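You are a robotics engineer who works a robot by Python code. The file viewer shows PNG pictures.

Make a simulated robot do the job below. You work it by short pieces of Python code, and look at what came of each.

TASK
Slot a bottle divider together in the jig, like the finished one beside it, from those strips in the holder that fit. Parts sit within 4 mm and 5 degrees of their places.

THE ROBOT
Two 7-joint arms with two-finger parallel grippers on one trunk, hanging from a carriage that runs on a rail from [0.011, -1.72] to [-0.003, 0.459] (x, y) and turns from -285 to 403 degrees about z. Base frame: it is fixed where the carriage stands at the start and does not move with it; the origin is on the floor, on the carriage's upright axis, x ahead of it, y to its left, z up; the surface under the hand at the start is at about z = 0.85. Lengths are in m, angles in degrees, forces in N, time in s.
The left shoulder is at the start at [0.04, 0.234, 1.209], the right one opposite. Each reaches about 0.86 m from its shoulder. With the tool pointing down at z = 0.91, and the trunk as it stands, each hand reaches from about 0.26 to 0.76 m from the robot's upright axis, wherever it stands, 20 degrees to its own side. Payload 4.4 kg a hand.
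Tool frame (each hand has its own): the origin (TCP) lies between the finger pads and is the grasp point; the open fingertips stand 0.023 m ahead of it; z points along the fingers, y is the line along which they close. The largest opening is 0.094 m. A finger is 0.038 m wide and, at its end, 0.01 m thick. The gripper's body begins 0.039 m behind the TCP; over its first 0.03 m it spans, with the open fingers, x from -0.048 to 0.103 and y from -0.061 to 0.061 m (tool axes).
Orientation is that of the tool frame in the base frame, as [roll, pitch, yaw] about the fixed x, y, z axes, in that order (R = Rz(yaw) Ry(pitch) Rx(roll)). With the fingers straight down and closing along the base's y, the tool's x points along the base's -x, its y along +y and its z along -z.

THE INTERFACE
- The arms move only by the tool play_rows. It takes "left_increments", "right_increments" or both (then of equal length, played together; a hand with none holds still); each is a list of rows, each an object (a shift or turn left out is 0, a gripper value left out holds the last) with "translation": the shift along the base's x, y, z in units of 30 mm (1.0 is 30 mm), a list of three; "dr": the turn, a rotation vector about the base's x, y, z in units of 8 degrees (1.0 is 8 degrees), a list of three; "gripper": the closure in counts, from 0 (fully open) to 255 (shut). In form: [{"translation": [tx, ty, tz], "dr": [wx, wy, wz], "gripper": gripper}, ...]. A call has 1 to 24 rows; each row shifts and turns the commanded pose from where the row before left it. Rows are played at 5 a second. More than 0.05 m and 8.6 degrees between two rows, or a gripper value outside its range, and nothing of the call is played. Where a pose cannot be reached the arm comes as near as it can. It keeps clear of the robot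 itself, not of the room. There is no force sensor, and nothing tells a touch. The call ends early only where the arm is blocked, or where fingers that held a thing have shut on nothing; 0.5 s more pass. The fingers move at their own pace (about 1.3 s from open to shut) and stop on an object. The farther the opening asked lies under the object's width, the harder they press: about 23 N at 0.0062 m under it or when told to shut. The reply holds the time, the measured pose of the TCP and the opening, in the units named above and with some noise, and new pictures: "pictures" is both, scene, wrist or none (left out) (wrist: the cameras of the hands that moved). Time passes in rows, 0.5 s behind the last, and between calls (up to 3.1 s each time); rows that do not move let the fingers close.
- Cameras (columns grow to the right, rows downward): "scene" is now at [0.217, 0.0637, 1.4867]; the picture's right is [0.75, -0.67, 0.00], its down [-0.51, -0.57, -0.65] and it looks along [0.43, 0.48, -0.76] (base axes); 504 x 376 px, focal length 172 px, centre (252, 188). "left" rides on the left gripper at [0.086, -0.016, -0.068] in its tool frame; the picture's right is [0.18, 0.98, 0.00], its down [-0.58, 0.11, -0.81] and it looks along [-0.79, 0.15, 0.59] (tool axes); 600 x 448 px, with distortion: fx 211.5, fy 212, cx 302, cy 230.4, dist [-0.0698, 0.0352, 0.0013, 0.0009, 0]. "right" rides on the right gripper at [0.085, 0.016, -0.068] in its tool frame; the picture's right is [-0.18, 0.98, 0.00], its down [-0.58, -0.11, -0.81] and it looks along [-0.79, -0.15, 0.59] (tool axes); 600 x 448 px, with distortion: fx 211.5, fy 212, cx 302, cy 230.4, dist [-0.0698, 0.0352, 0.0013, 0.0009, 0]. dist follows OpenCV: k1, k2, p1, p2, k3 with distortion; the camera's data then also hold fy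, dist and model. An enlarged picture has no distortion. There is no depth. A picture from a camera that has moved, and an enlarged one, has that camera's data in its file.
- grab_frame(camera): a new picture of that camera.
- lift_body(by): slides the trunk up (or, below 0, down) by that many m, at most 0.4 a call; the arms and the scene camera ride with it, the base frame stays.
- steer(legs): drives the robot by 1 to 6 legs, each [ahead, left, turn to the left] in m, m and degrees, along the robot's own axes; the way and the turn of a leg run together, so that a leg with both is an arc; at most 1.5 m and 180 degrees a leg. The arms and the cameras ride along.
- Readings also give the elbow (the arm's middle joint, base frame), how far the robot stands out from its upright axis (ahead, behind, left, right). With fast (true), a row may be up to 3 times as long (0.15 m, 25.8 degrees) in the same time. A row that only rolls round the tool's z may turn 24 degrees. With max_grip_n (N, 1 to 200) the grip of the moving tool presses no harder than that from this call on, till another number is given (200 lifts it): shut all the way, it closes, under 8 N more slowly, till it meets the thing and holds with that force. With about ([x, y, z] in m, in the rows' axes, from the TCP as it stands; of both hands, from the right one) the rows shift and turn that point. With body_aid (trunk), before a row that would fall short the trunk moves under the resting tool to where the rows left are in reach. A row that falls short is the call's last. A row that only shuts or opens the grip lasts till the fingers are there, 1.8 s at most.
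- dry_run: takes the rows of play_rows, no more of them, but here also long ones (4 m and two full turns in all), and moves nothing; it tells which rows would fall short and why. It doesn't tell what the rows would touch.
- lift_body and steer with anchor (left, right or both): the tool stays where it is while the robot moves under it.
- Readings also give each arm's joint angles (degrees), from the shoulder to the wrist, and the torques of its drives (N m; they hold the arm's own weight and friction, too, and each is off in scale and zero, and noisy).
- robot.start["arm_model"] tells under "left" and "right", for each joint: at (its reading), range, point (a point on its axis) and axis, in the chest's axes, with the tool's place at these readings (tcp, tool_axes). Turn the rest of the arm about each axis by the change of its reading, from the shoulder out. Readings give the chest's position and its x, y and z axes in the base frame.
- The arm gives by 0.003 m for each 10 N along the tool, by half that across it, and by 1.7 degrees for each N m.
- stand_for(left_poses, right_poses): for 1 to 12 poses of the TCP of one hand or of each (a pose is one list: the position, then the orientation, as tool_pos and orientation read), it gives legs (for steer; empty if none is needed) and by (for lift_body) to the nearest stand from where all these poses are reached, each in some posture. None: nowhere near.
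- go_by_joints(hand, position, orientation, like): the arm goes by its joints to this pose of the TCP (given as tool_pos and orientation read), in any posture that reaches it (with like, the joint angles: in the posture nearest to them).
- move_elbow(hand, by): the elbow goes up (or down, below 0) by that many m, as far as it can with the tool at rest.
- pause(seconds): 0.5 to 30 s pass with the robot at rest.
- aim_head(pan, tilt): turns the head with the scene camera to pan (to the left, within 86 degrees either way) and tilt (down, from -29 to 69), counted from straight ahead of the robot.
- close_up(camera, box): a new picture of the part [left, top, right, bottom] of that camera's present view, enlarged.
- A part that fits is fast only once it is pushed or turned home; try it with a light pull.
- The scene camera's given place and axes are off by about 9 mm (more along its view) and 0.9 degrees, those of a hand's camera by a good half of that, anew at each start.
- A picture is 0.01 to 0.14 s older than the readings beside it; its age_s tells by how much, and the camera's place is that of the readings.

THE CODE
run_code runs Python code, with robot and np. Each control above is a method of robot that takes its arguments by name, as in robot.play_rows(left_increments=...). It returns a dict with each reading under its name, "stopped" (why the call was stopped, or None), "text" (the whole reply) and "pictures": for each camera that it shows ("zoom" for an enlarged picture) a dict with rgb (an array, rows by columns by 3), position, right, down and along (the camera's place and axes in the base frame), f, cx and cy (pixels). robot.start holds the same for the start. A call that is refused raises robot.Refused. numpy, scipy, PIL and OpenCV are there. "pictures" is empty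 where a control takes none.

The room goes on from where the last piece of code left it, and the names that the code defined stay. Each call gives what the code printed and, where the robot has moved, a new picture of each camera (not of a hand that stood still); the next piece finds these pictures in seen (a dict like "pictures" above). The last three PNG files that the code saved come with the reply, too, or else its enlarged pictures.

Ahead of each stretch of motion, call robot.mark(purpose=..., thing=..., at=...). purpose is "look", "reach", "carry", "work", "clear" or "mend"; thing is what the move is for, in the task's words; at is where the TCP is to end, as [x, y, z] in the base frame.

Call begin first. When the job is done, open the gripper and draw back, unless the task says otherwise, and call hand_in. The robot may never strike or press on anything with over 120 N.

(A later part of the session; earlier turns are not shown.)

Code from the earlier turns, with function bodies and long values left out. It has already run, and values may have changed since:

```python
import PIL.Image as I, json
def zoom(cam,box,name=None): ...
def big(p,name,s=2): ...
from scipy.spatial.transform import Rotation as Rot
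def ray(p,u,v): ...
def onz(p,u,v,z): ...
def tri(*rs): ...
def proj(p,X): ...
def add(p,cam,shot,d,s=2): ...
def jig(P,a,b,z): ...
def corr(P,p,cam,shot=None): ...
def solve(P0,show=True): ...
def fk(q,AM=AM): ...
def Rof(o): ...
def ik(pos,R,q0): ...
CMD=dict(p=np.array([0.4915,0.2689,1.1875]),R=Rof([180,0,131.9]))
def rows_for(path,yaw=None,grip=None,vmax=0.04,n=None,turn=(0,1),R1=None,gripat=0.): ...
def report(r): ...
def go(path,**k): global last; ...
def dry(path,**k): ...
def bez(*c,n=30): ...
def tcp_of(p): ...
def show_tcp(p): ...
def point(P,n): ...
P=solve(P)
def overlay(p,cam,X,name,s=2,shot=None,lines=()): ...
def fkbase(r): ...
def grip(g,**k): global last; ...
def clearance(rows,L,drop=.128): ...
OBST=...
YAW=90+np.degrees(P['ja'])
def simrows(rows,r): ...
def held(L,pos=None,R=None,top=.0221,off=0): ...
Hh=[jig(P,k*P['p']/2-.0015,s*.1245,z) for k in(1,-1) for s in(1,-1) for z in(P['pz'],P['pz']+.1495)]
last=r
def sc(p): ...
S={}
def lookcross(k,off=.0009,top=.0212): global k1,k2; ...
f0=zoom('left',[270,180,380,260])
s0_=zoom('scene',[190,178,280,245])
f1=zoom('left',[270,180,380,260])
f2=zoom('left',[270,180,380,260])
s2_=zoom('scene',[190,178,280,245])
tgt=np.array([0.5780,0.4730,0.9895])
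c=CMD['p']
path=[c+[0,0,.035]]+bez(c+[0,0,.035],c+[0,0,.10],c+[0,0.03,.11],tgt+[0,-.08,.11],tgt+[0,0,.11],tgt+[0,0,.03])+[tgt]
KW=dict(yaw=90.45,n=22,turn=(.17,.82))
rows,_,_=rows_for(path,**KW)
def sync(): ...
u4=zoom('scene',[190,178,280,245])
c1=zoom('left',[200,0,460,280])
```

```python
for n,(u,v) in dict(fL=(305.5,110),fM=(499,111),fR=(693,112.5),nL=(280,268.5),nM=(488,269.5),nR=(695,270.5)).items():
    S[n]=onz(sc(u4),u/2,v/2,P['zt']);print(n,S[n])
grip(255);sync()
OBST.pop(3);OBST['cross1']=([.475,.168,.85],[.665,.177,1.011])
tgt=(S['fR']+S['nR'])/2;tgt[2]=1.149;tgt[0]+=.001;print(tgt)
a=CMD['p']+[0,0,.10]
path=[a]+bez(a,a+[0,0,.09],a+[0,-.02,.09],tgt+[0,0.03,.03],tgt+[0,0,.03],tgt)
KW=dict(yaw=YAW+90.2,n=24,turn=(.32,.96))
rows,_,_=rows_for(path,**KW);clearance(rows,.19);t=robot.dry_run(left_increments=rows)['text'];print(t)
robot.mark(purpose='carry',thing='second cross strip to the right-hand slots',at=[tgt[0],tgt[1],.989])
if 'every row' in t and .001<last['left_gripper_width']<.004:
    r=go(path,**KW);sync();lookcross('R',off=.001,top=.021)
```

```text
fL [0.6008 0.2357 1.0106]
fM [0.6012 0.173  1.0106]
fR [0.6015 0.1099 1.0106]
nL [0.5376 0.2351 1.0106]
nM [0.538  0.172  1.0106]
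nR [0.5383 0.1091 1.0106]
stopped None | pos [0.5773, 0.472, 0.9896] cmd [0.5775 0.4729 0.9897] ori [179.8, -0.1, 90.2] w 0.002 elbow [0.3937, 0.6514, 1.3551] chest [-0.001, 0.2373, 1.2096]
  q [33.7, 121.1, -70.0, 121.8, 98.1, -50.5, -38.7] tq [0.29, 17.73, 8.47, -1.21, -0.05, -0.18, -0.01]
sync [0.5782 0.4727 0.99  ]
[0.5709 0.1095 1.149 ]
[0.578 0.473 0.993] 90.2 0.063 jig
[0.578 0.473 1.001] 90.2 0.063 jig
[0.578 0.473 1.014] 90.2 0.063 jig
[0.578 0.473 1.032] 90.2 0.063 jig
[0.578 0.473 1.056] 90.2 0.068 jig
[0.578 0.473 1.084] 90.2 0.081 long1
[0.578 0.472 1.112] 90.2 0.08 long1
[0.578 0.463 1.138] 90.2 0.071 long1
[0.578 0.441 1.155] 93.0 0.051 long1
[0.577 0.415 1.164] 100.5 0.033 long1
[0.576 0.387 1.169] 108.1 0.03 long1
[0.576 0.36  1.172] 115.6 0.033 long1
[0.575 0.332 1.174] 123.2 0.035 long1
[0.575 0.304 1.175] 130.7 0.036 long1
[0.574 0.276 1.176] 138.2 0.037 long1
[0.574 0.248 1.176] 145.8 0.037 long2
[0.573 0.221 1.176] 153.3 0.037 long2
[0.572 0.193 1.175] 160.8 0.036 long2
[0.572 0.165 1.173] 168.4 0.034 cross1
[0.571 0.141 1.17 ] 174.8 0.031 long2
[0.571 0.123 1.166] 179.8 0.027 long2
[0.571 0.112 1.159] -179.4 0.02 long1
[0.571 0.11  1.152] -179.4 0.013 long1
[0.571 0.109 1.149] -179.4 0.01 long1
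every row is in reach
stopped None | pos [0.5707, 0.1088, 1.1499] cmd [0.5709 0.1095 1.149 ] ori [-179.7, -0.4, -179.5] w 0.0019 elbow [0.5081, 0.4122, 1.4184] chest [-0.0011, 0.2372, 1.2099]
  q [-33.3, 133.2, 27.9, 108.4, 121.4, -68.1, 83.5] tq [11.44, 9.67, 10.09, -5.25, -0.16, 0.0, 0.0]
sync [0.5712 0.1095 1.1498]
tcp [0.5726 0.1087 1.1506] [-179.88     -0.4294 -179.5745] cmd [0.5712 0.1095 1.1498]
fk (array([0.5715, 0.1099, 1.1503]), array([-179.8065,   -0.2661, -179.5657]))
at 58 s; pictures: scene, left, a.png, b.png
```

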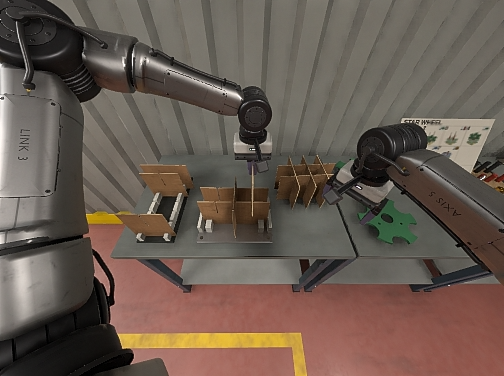

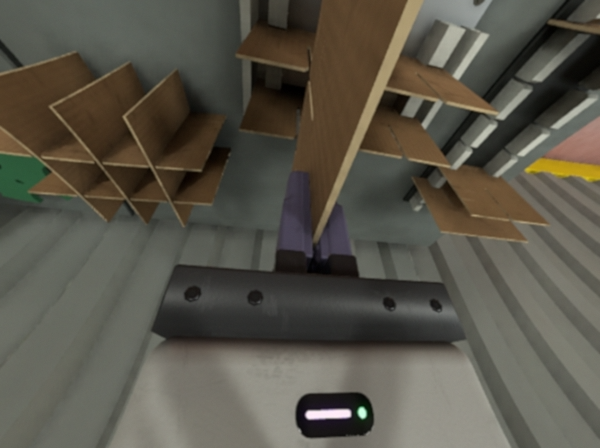

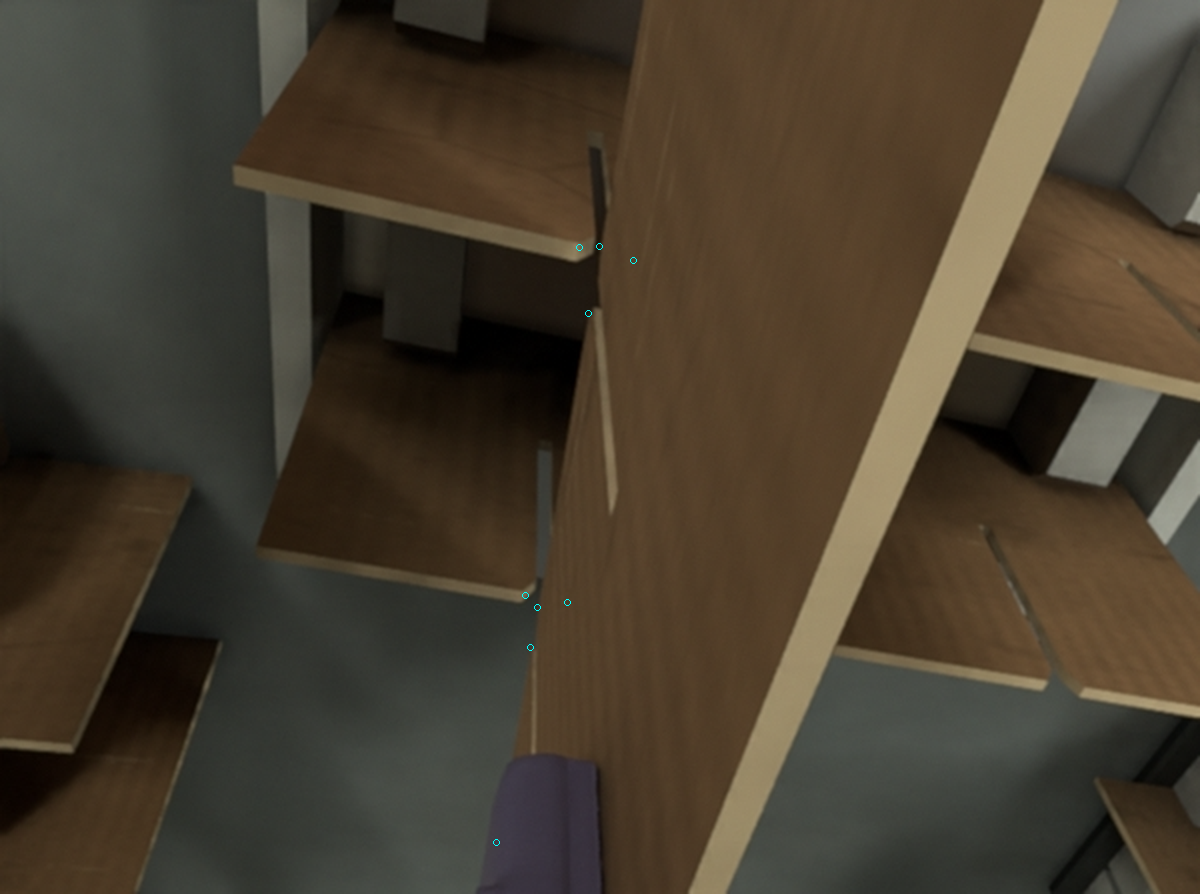

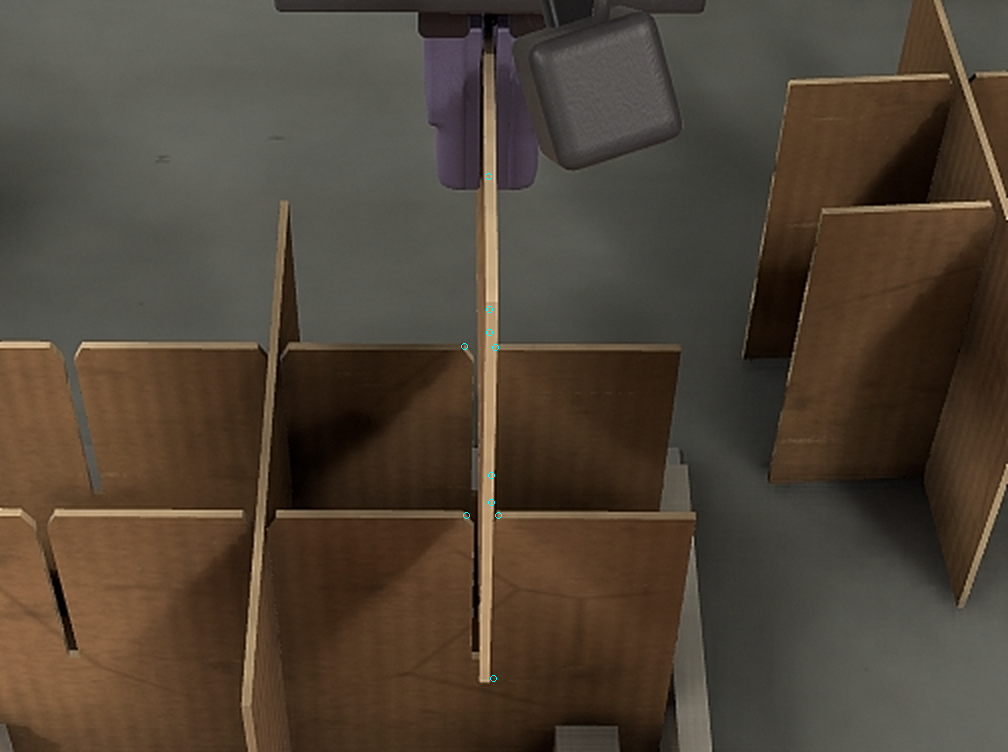

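```python
print(onz(sc(k2),485/2,682/2,1.0215))
t1=np.array([0.5718,0.1099,1.055])
r=go([t1+[0,0,.085],t1],n=11,yaw=YAW+90.2);sync()
lookcross('R',off=.001,top=.021)
```

```text
[0.4766 0.108  1.0215]
stopped None | pos [0.5713, 0.1124, 1.0531] cmd [0.5718 0.1099 1.055 ] ori [179.6, 0.3, -179.5] w 0.0019 elbow [0.5315, 0.3872, 1.3877] chest [-0.0013, 0.2372, 1.2098]
  q [-42.8, 133.9, 24.3, 111.1, 113.1, -56.4, 88.0] tq [12.27, 8.61, 9.54, -5.11, -0.2, -0.1, -0.03]
sync [0.5718 0.1123 1.0536]
tcp [0.5727 0.1123 1.0546] [ 179.6883    0.0719 -179.7198] cmd [0.5718 0.1123 1.0536]
fk (array([0.572 , 0.1122, 1.0544]), array([ 179.6868,    0.2522, -179.5635]))
at 61 s; pictures: scene, left, a.png, b.png
```

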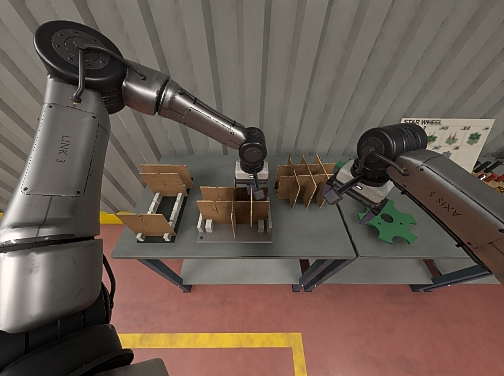

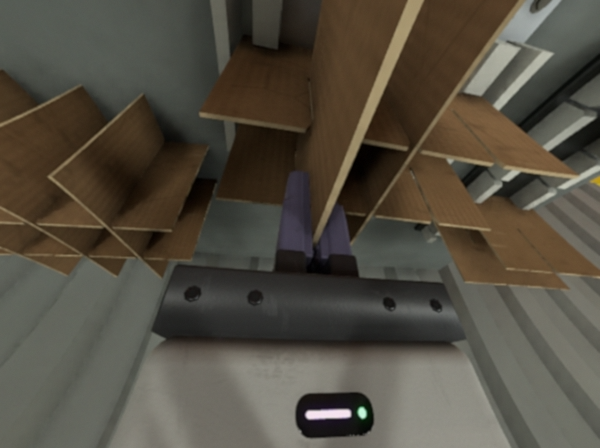

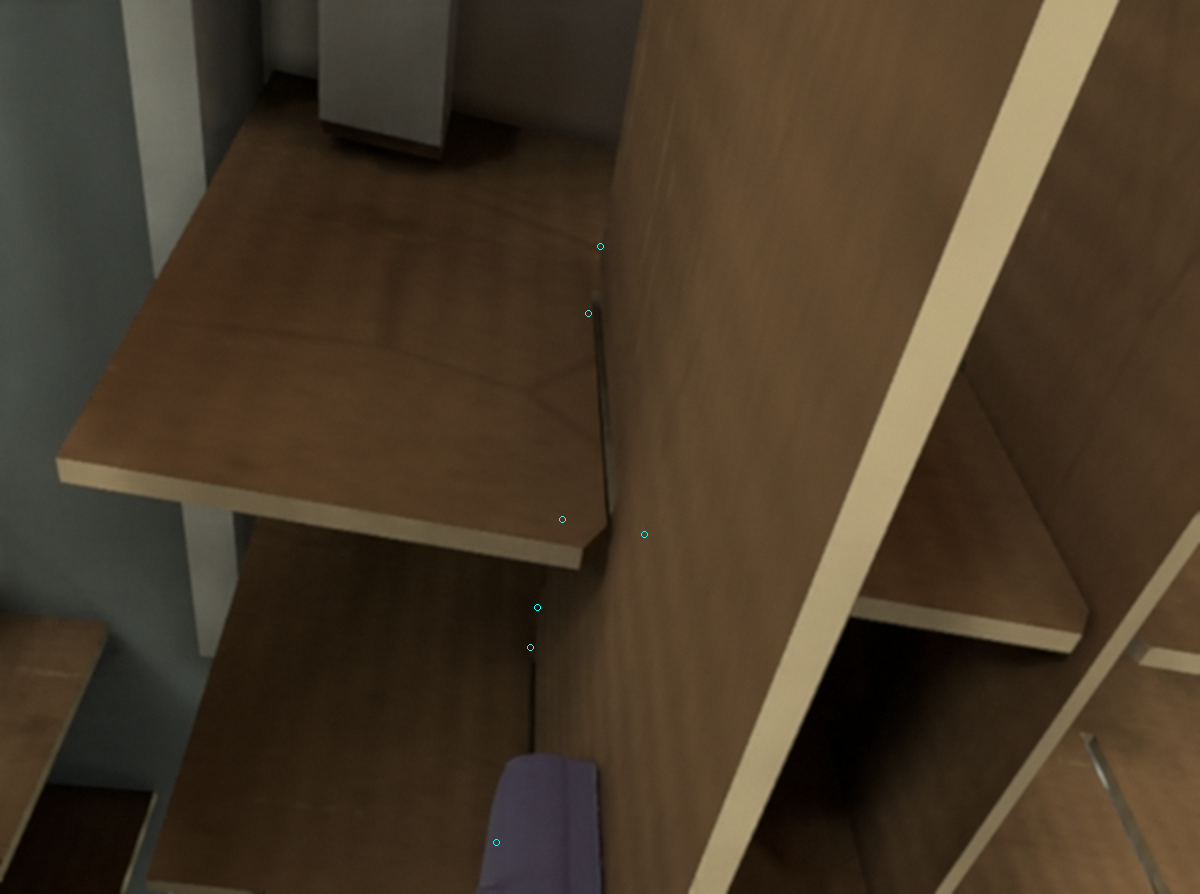

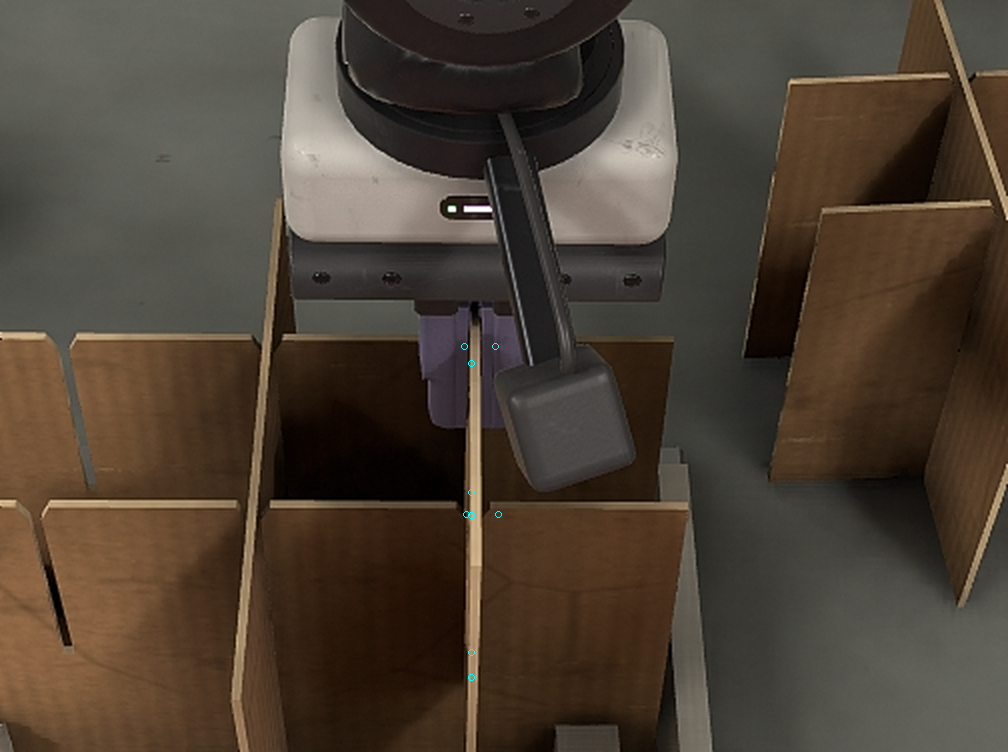

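```python
def halfR(yaw,f=.5):
    rv=Rot.from_matrix(Rof([180,0,yaw])@CMD['R'].T).as_rotvec();return Rot.from_rotvec(rv*f).as_matrix()@CMD['R']
t1=np.array([0.5700,0.1108,.9862])
robot.mark(purpose='work',thing='press the second cross strip home',at=list(t1))
r=go([t1+[0,0,.055],t1],n=9,R1=halfR(YAW+90))
lookcross('R',off=.001,top=.021)
f0=zoom('left',[270,180,380,260]);big(f0,'a.png',1)
```

```text
stopped None | pos [0.5703, 0.1079, 0.9909] cmd [0.57   0.1108 0.9862] ori [-179.9, -0.1, -179.7] w 0.0019 elbow [0.5414, 0.3594, 1.3606] chest [-0.0009, 0.2365, 1.2098]
  q [-51.2, 135.5, 23.3, 110.3, 108.1, -48.3, 91.1] tq [10.53, 6.11, 5.34, -2.36, -0.57, 0.35, 0.06]
tcp [0.5705 0.1093 0.9906] [-179.9362   -0.1145 -179.6236] cmd [0.57   0.1108 0.9862]
fk (array([0.5706, 0.1087, 0.9898]), array([-179.8557,   -0.0556, -179.6399]))
at 63 s; pictures: scene, left, b.png, a.png
```

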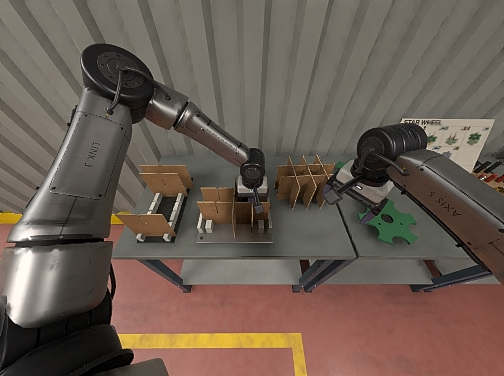

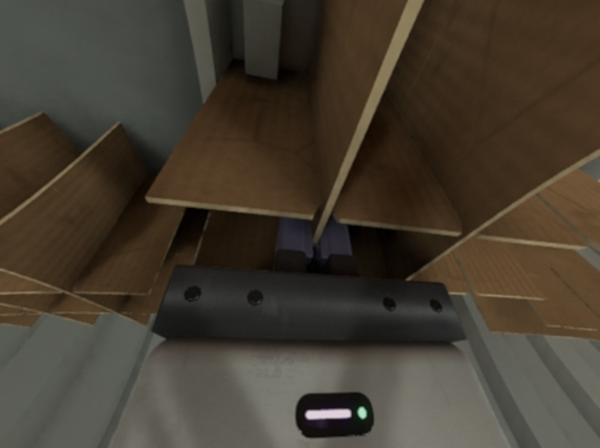

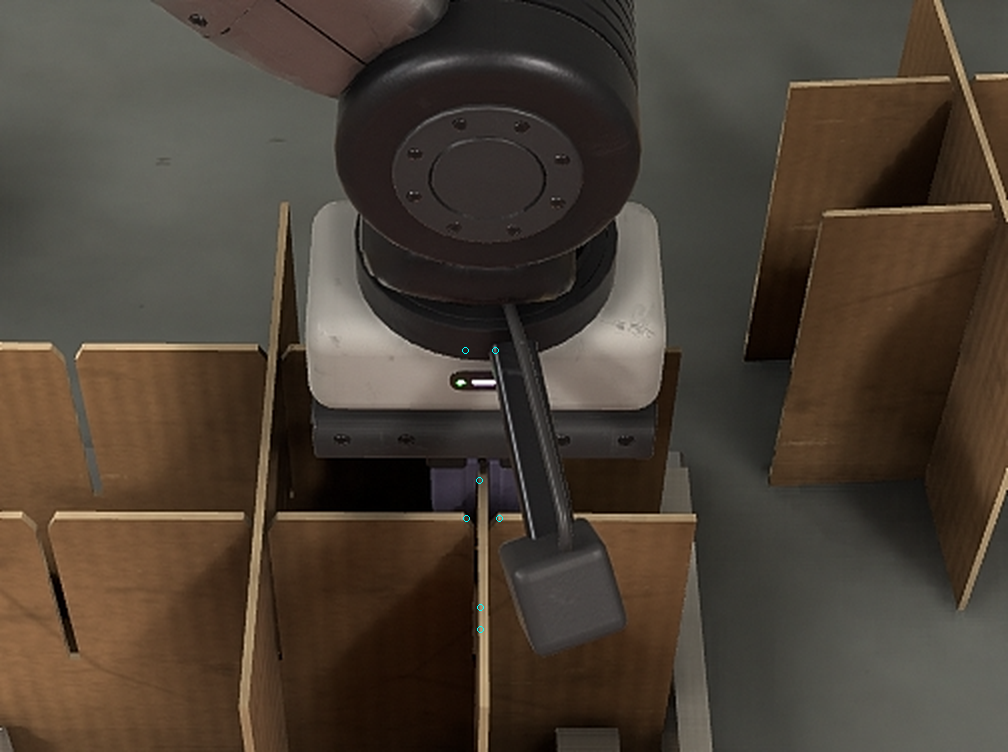

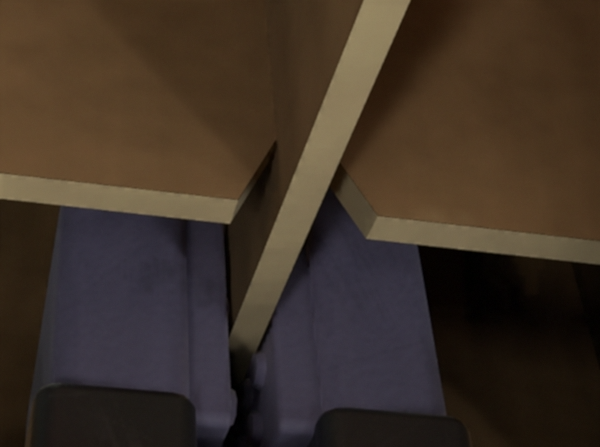

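```python
robot.mark(purpose='clear',thing='second cross strip in the divider',at=list(CMD['p']+[0,0,.07]))
grip(174);sync()
tgt=np.array([0.7222,0.4740,0.9895]);c=CMD['p']
path=[c+[0,0,.035]]+bez(c+[0,0,.035],c+[0,0,.10],c+[0.01,0.03,.11],tgt+[-.02,-.08,.11],tgt+[0,0,.11],tgt+[0,0,.09],tgt+[0,0,.035])+[tgt]
KW=dict(yaw=90.45,n=21,turn=(.15,.82))
rows,_,_=rows_for(path,**KW);print(np.c_[np.cumsum([x['translation'] for x in rows],0)*.03+c,np.cumsum([x['dr'][2]*8 for x in rows])])
t=robot.dry_run(left_increments=rows)['text'];print(t)
robot.mark(purpose='reach',thing='third cross strip in the holder',at=list(tgt))
if 'every row' in t and last['left_gripper_width']>.025:
    r=go(path,**KW);sync()
    u4=zoom('scene',[190,178,280,245]);overlay(u4,'scene',Hh,'b.png',shot=1)
    c1=zoom('left',[200,0,460,280]);show_tcp(c1);overlay(c1,'left',[point(P,'S:6:R:b')],'a.png')
```

```text
stopped None | pos [0.5707, 0.1086, 0.9865] cmd [0.57   0.1108 0.9862] ori [-179.8, -0.1, -179.7] w 0.0301 elbow [0.5444, 0.3594, 1.3611] chest [-0.002, 0.2362, 1.209]
  q [-51.5, 135.4, 23.2, 110.2, 107.8, -48.0, 91.1] tq [13.65, 7.37, 8.81, -3.08, -0.12, -0.03, 0.02]
sync [0.5704 0.109  0.9858]
[[  0.5704   0.109    0.9893  -0.    ]
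 [  0.5704   0.109    1.      -0.    ]
 [  0.5704   0.109    1.0178  -0.    ]
 [  0.5716   0.1119   1.0424  -0.    ]
 [  0.5799   0.1314   1.0653  -1.9934]
 [  0.5922   0.1595   1.0767 -10.1648]
 [  0.6052   0.189    1.0832 -18.3363]
 [  0.6182   0.2189   1.0873 -26.5078]
 [  0.6313   0.2489   1.0901 -34.6793]
 [  0.6443   0.2791   1.0919 -42.8508]
 [  0.6572   0.3093   1.0928 -51.0223]
 [  0.6699   0.3397   1.093  -59.1938]
 [  0.6825   0.37     1.0921 -67.3653]
 [  0.6948   0.4005   1.09   -75.5368]
 [  0.7067   0.4307   1.0853 -83.7083]
 [  0.7173   0.4594   1.0736 -89.8501]
 [  0.722    0.4732   1.0464 -89.8501]
 [  0.7222   0.474    1.0215 -89.8501]
 [  0.7222   0.474    1.0037 -89.8501]
 [  0.7222   0.474    0.9931 -89.8501]
 [  0.7222   0.474    0.9895 -89.8501]]
every row is in reach
stopped None | pos [0.7207, 0.4749, 0.9903] cmd [0.7222 0.474  0.9895] ori [179.7, 0.4, 90.9] w 0.0301 elbow [0.4405, 0.6361, 1.1057] chest [-0.0014, 0.2376, 1.2072]
  q [-33.7, 69.7, 45.3, 91.2, 73.3, -99.4, -54.3] tq [3.27, 20.01, 12.2, 2.62, -0.22, 0.06, -0.03]
sync [0.7211 0.4752 0.9889]
tcp [0.7214 0.473  0.9892] [179.6313   0.2597  90.9154] cmd [0.7211 0.4752 0.9889]
at 68 s; pictures: scene, left, b.png, a.png
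```

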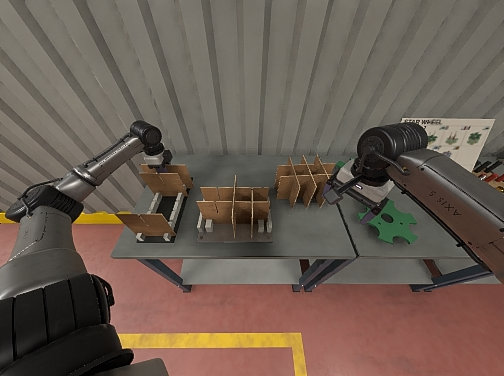

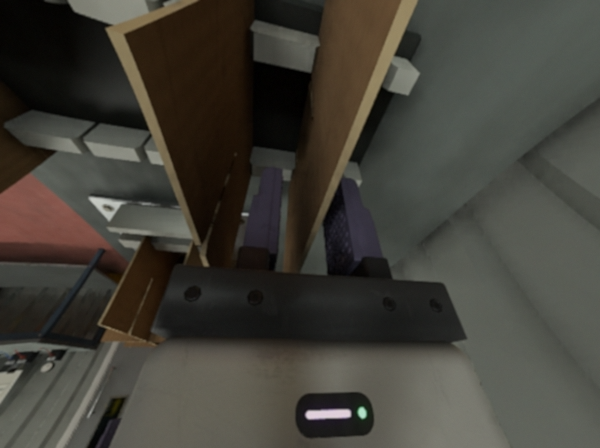

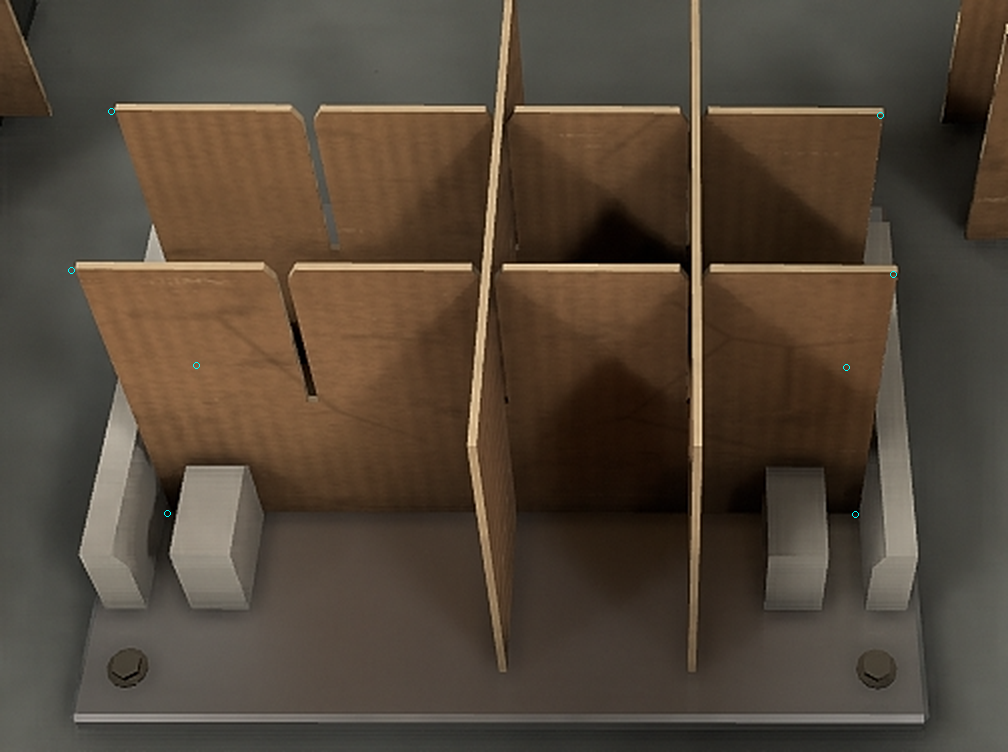

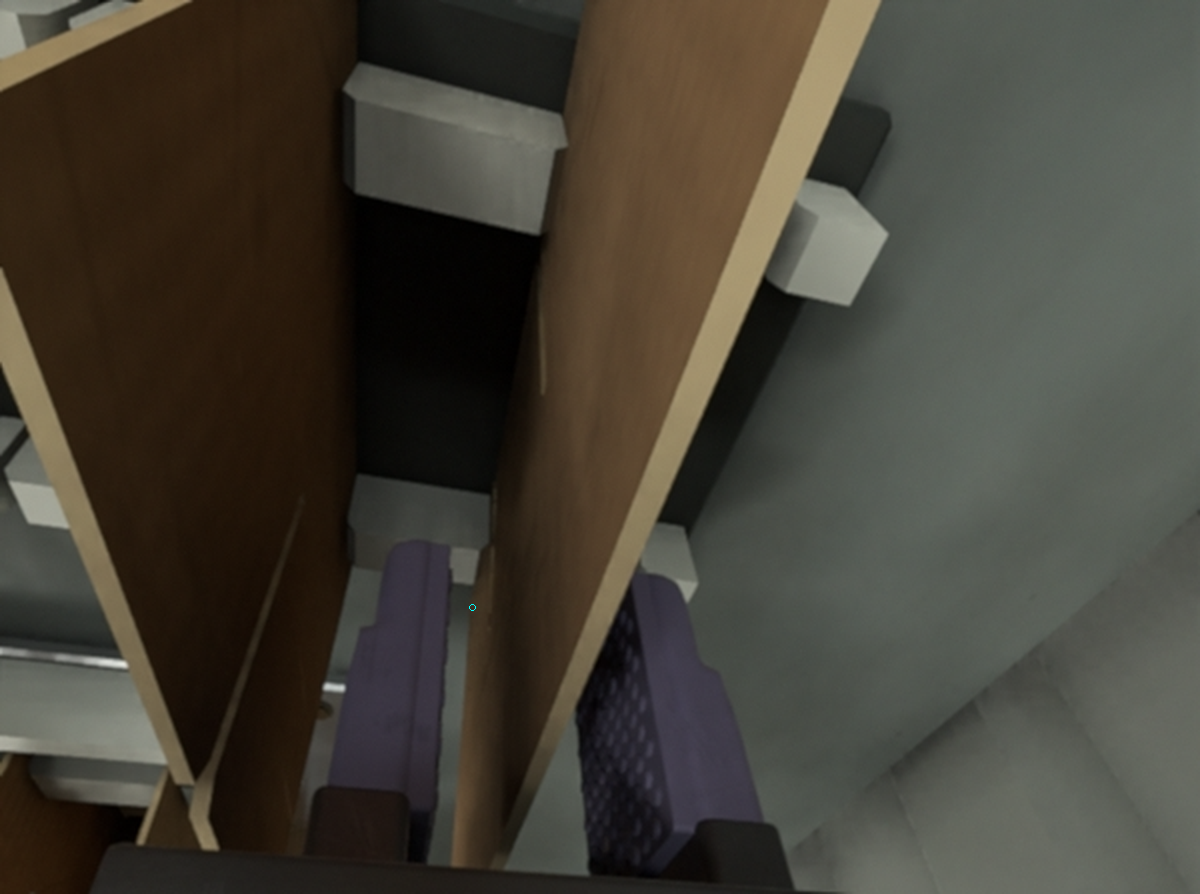

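```python
h1=zoom('scene',[108,150,218,248]);overlay(h1,'scene',[point(P,f'S:{i}:{s}:t') for i in(1,5,6) for s in 'LR']+[point(P,'S:1:R:b')],'b.png',shot=1)
r=robot.move_elbow(hand='left',by=0.23);last=r;report(r);sync()
c1=zoom('left',[200,0,460,280]);show_tcp(c1);overlay(c1,'left',[point(P,'S:6:R:b')],'a.png')
```

```text
stopped None | pos [0.7212, 0.4745, 0.9907] cmd [0.7211 0.4752 0.9889] ori [179.7, 0.4, 90.9] w 0.0301 elbow [0.4412, 0.6476, 1.161] chest [-0.0012, 0.2372, 1.2097]
  q [-60.7, 76.0, 59.9, 91.2, 83.3, -88.1, -51.9] tq [3.33, 11.76, 12.27, 0.67, -0.11, -0.17, -0.03]
sync [0.7216 0.4741 0.9906]
tcp [0.7218 0.4727 0.9897] [179.591    0.2563  90.9145] cmd [0.7216 0.4741 0.9906]
at 70 s; pictures: scene, b.png, a.png
```

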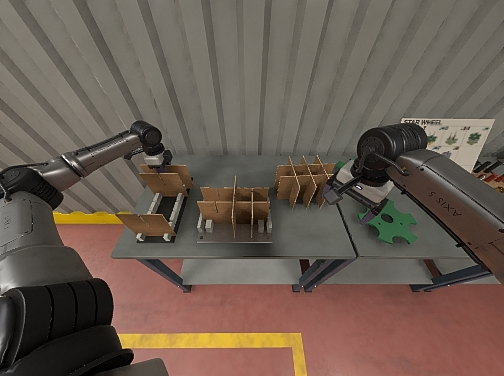

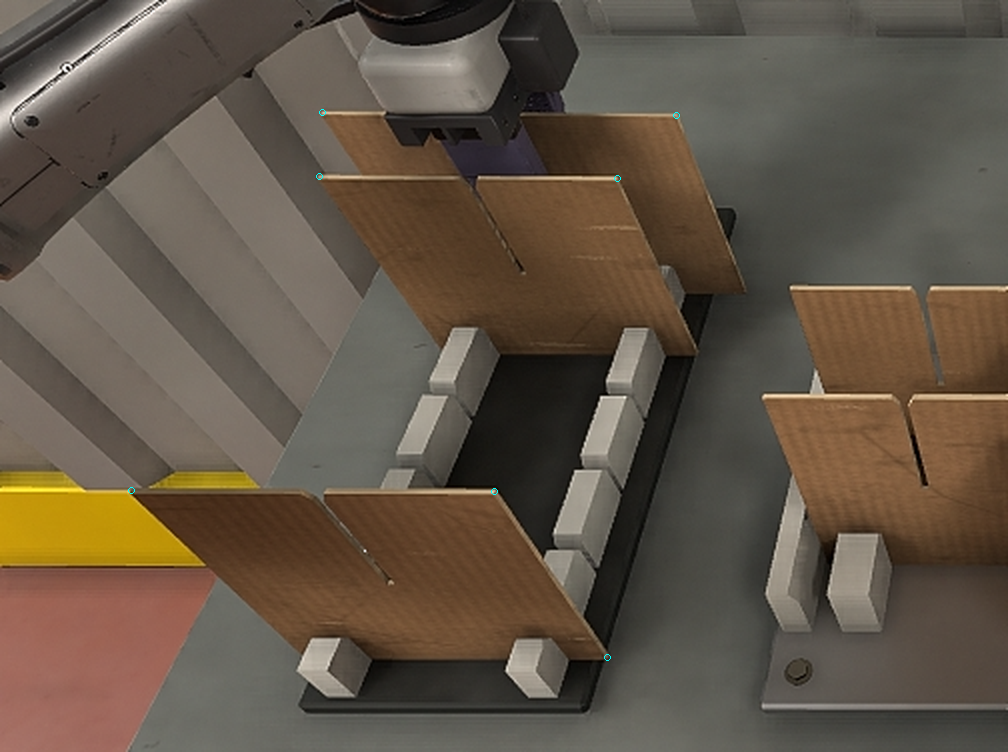

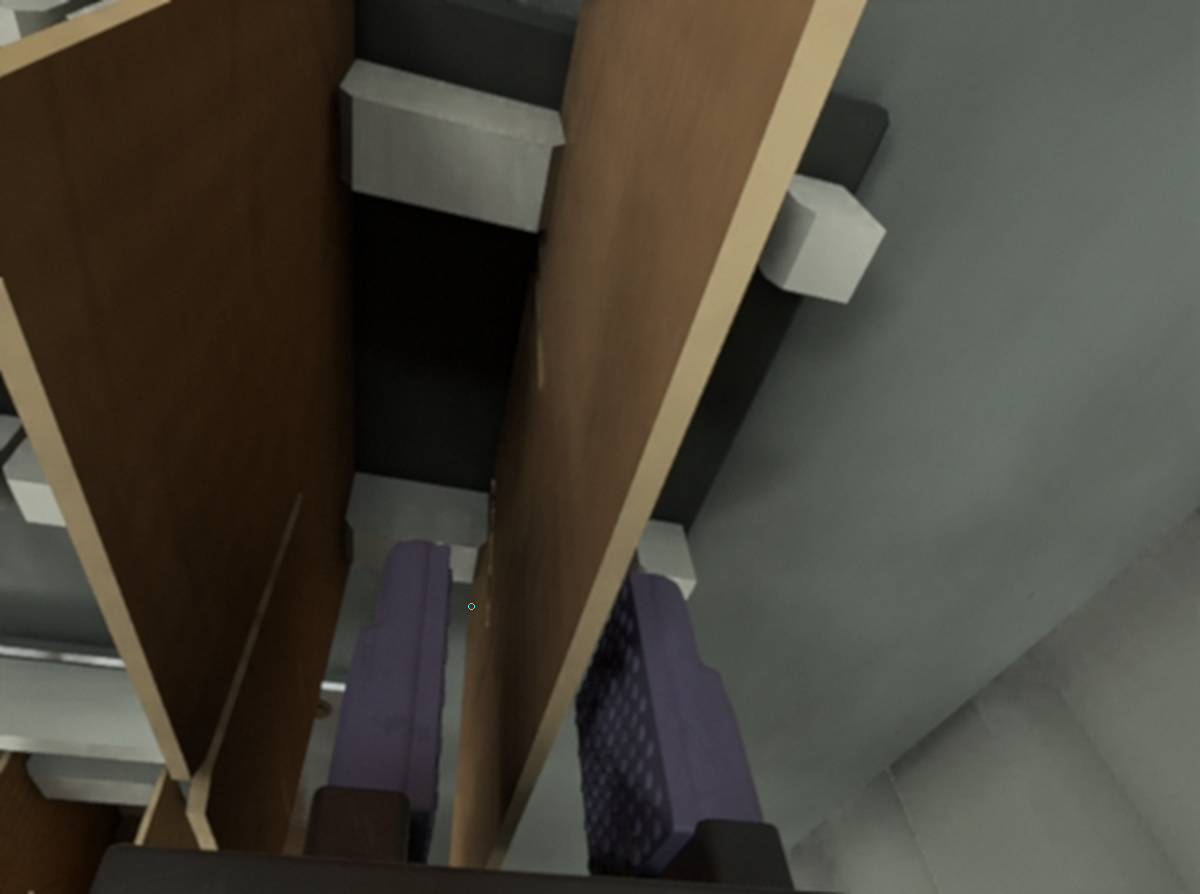

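```python
for n,(u,v) in dict(fL=(305.5,106.5),nL=(280,265.5)).items():
    S[n]=onz(sc(u4),u/2,v/2,P['zt']);print(n,S[n])
grip(255);sync();CMD['R']=halfR(90.45,.3)
OBST.pop(6);OBST['cross2']=([.475,.105,.85],[.665,.114,1.011])
tgt=(S['fL']+S['nL'])/2;tgt[2]=1.149;tgt[0]+=.0005;tgt[1]+=.0008;print(tgt)
a=CMD['p']+[0,0,.10]
path=[a]+bez(a,a+[0,0,.10],a+[0,-.01,.095],tgt+[0.02,0.03,.03],tgt+[0,0,.03],tgt)
KW=dict(yaw=YAW+90.2,n=24,turn=(.37,.98))
rows,_,_=rows_for(path,**KW);clearance(rows,.19);t=robot.dry_run(left_increments=rows)['text'];print(t)
for q,e in simrows(rows+[{'translation':[0,0,-1.33],'dr':[0,0,0]}]*4,last)[1::2]: print(q.round(0),e)
```

```text
fL [0.6023 0.2359 1.0106]
nL [0.5387 0.2352 1.0106]
stopped None | pos [0.7217, 0.4739, 0.991] cmd [0.7216 0.4741 0.9906] ori [179.6, 0.3, 90.8] w 0.0022 elbow [0.4412, 0.6476, 1.161] chest [-0.0012, 0.2372, 1.2097]
  q [-60.6, 75.9, 59.8, 91.2, 83.1, -88.1, -52.0] tq [2.95, 11.6, 12.45, 1.35, 0.03, -0.22, 0.04]
sync [0.7217 0.4745 0.9903]
[0.571  0.2364 1.149 ]
[0.722 0.475 0.993] 90.7 0.045 5
[0.722 0.475 0.999] 90.7 0.045 5
[0.722 0.475 1.011] 90.7 0.045 5
[0.722 0.475 1.027] 90.7 0.045 5
[0.722 0.475 1.047] 90.7 0.045 5
[0.722 0.475 1.071] 90.7 0.045 5
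[0.722 0.474 1.095] 90.7 0.044 5
[0.721 0.474 1.119] 90.7 0.044 5
[0.719 0.468 1.143] 90.7 0.042 5
[0.711 0.455 1.16 ] 94.1 0.035 5
[0.7   0.436 1.17 ] 102.0 0.031 5
[0.687 0.416 1.175] 109.8 0.036 5
[0.674 0.396 1.178] 117.7 0.038 5
[0.661 0.376 1.179] 125.6 0.044 5
[0.649 0.355 1.179] 133.4 0.059 5
[0.636 0.335 1.179] 141.3 0.061 long1
[0.622 0.315 1.178] 149.2 0.045 long1
[0.609 0.295 1.176] 157.0 0.037 long1
[0.596 0.275 1.174] 164.9 0.035 long2
[0.585 0.258 1.17 ] 171.6 0.031 long2
[0.577 0.245 1.165] 176.8 0.026 long2
[0.572 0.238 1.158] -179.5 0.019 long2
[0.571 0.237 1.151] -179.4 0.012 long1
[0.571 0.236 1.149] -179.4 0.01 long1
every row is in reach
[-60.  76.  61.  91.  83. -90. -52.] [0.4423 0.6475 1.1643]
[-59.  76.  65.  92.  83. -94. -52.] [0.443  0.6471 1.1656]
[ -58.   77.   70.   92.   83. -101.  -52.] [0.4474 0.6439 1.1699]
[ -56.   79.   75.   91.   83. -109.  -52.] [0.456  0.6372 1.178 ]
[ -54.   81.   79.   93.   85. -114.  -44.] [0.4663 0.6282 1.1883]
[ -53.   83.   79.   99.   89. -115.  -20.] [0.4735 0.6212 1.1955]
[ -53.   85.   78.  105.   93. -114.    5.] [0.4814 0.6129 1.2036]
[ -54.   88.   77.  110.   97. -112.   29.] [0.4915 0.6009 1.2146]
[ -55.   92.   76.  114.  100. -109.   53.] [0.5038 0.5843 1.2281]
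[ -56.   96.   75.  118.  102. -105.   75.] [0.5161 0.5645 1.2419]
[ -57.   98.   74.  120.  102. -102.   87.] [0.5225 0.553  1.2474]
[ -58.   98.   73.  120.  101. -101.   88.] [0.5227 0.553  1.2457]
[-65.  96.  67. 123.  93. -90.  87.] [0.5204 0.5594 1.2282]
[-73.  97.  61. 122.  85. -79.  88.] [0.5244 0.5533 1.2172]
at 71 s; pictures: scene, left
```

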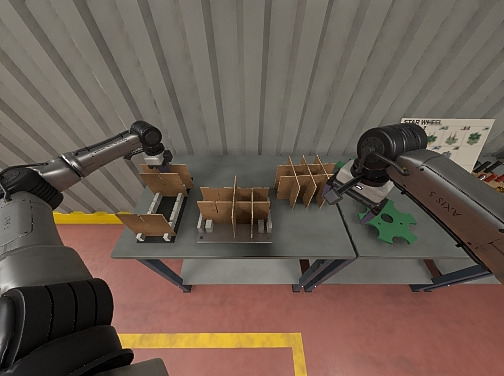

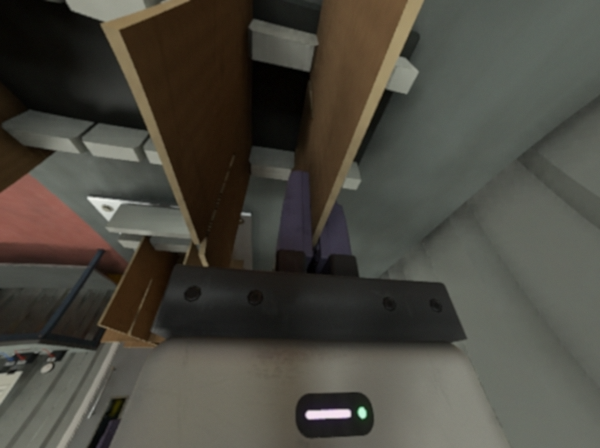

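```python
path=[a]+bez(a,a+[0,0,.095],a+[0,-.01,.085],tgt+[0.02,0.03,.02],tgt+[0,0,.025],tgt)
rows,_,_=rows_for(path,**KW);t=robot.dry_run(left_increments=rows)['text'];print(t)
robot.mark(purpose='carry',thing='third cross strip to the left-hand slots',at=[tgt[0],tgt[1],.99])
if 'every row' in t:
    r=go(path,**KW);sync();lookcross('L',off=.001,top=.0205)
```

```text
every row is in reach
stopped None | pos [0.5712, 0.2359, 1.1483] cmd [0.571  0.2364 1.149 ] ori [-179.8, 0.0, -179.3] w 0.0022 elbow [0.5182, 0.5554, 1.2609] chest [-0.0015, 0.2357, 1.2083]
  q [-44.9, 99.0, 58.7, 120.2, 102.3, -98.1, 86.9] tq [7.51, 12.62, 11.98, -2.37, 0.04, -0.07, 0.0]
sync [0.571 0.235 1.148]
tcp [0.5719 0.2359 1.1478] [-179.8716   -0.1146 -179.4407] cmd [0.571 0.235 1.148]
fk (array([0.5709, 0.2346, 1.1485]), array([-179.8177,    0.0787, -179.3974]))
at 76 s; pictures: scene, left, a.png, b.png
```

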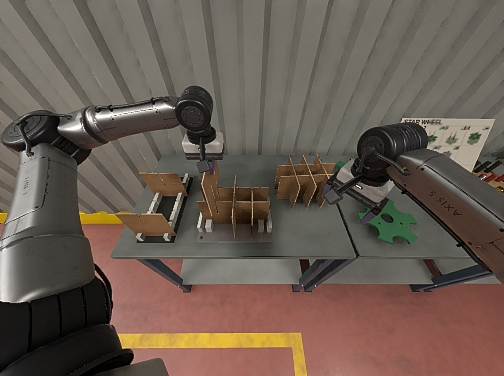

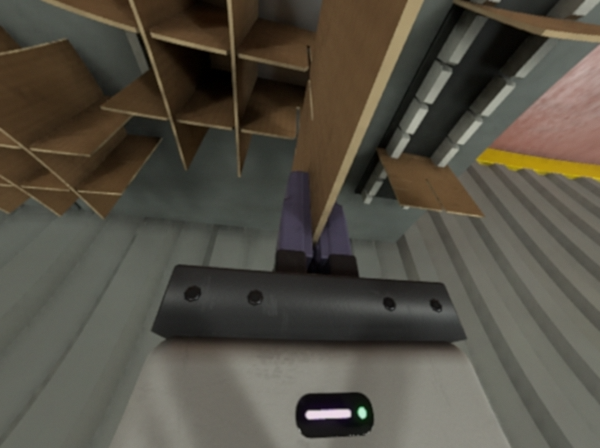

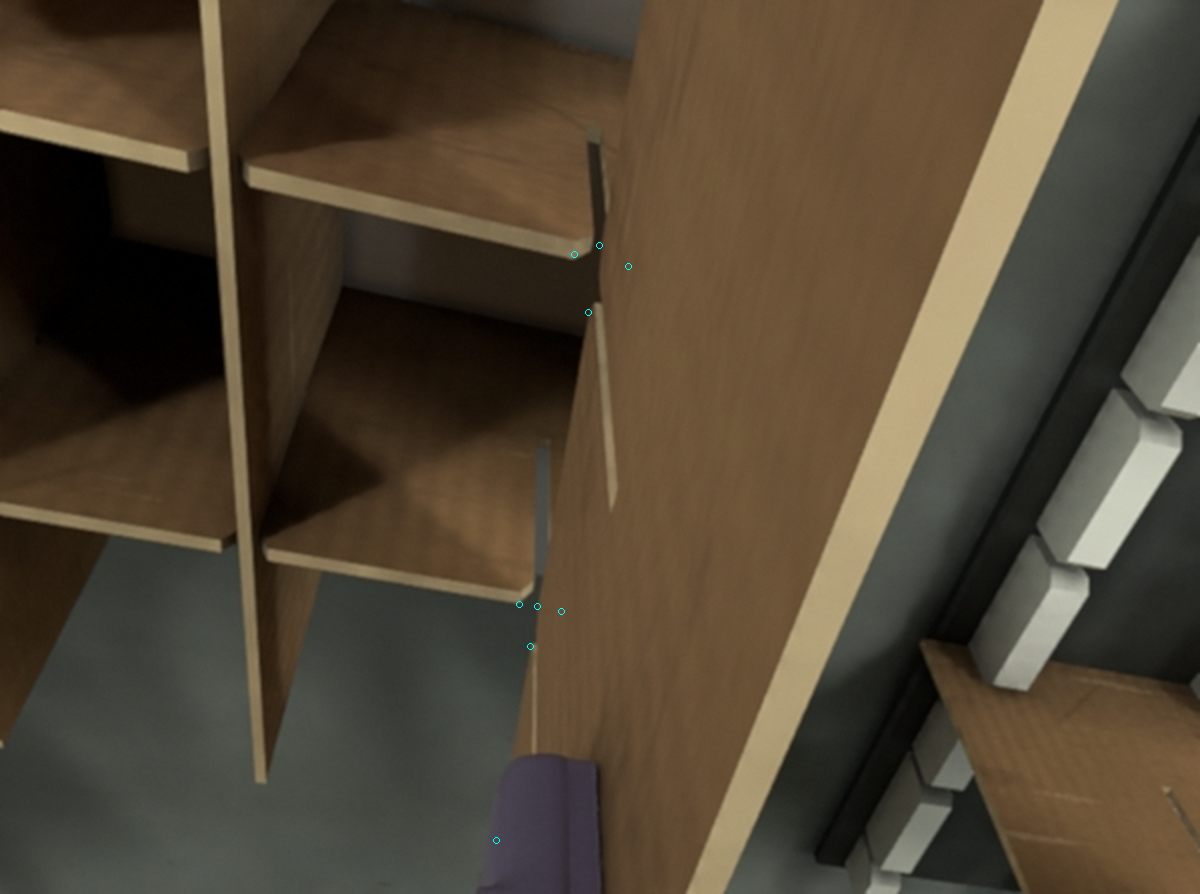

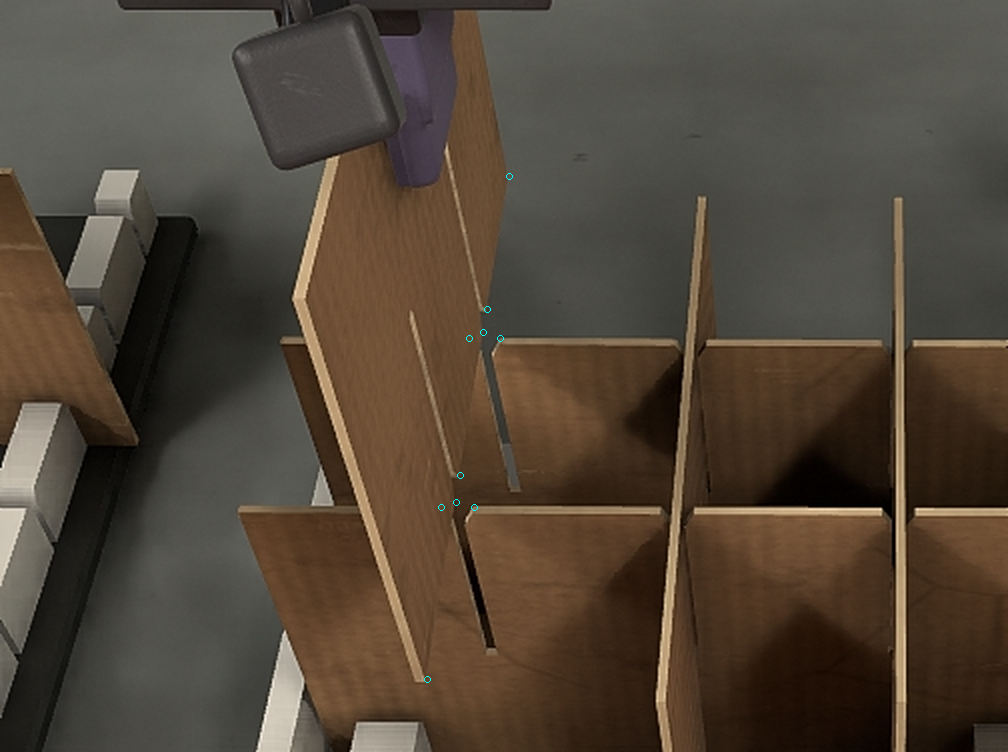

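```python
print(onz(sc(k2),421/2,682/2,1.0192))
dry([CMD['p']+[0,0,-.162]],n=16)
t1=CMD['p'].copy();t1[2]=1.056
r=go([t1],n=11);sync()
lookcross('L',off=.001,top=.0205)
```

```text
[0.4767 0.2344 1.0192]
16 rows every row is in reach
stopped None | pos [0.5711, 0.2359, 1.0574] cmd [0.571 0.235 1.056] ori [-179.8, 0.0, -179.3] w 0.0022 elbow [0.5165, 0.5605, 1.2434] chest [-0.0015, 0.2357, 1.2088]
  q [-47.5, 97.7, 45.9, 122.7, 93.3, -85.4, 86.9] tq [7.31, 12.66, 11.74, -1.17, 0.04, 0.02, 0.0]
sync [0.5714 0.2354 1.0565]
tcp [0.5705 0.237  1.0567] [-179.885    -0.1322 -179.386 ] cmd [0.5714 0.2354 1.0565]
fk (array([0.5716, 0.2351, 1.0567]), array([-179.761 ,    0.0821, -179.3635]))
at 78 s; pictures: scene, left, a.png, b.png
```

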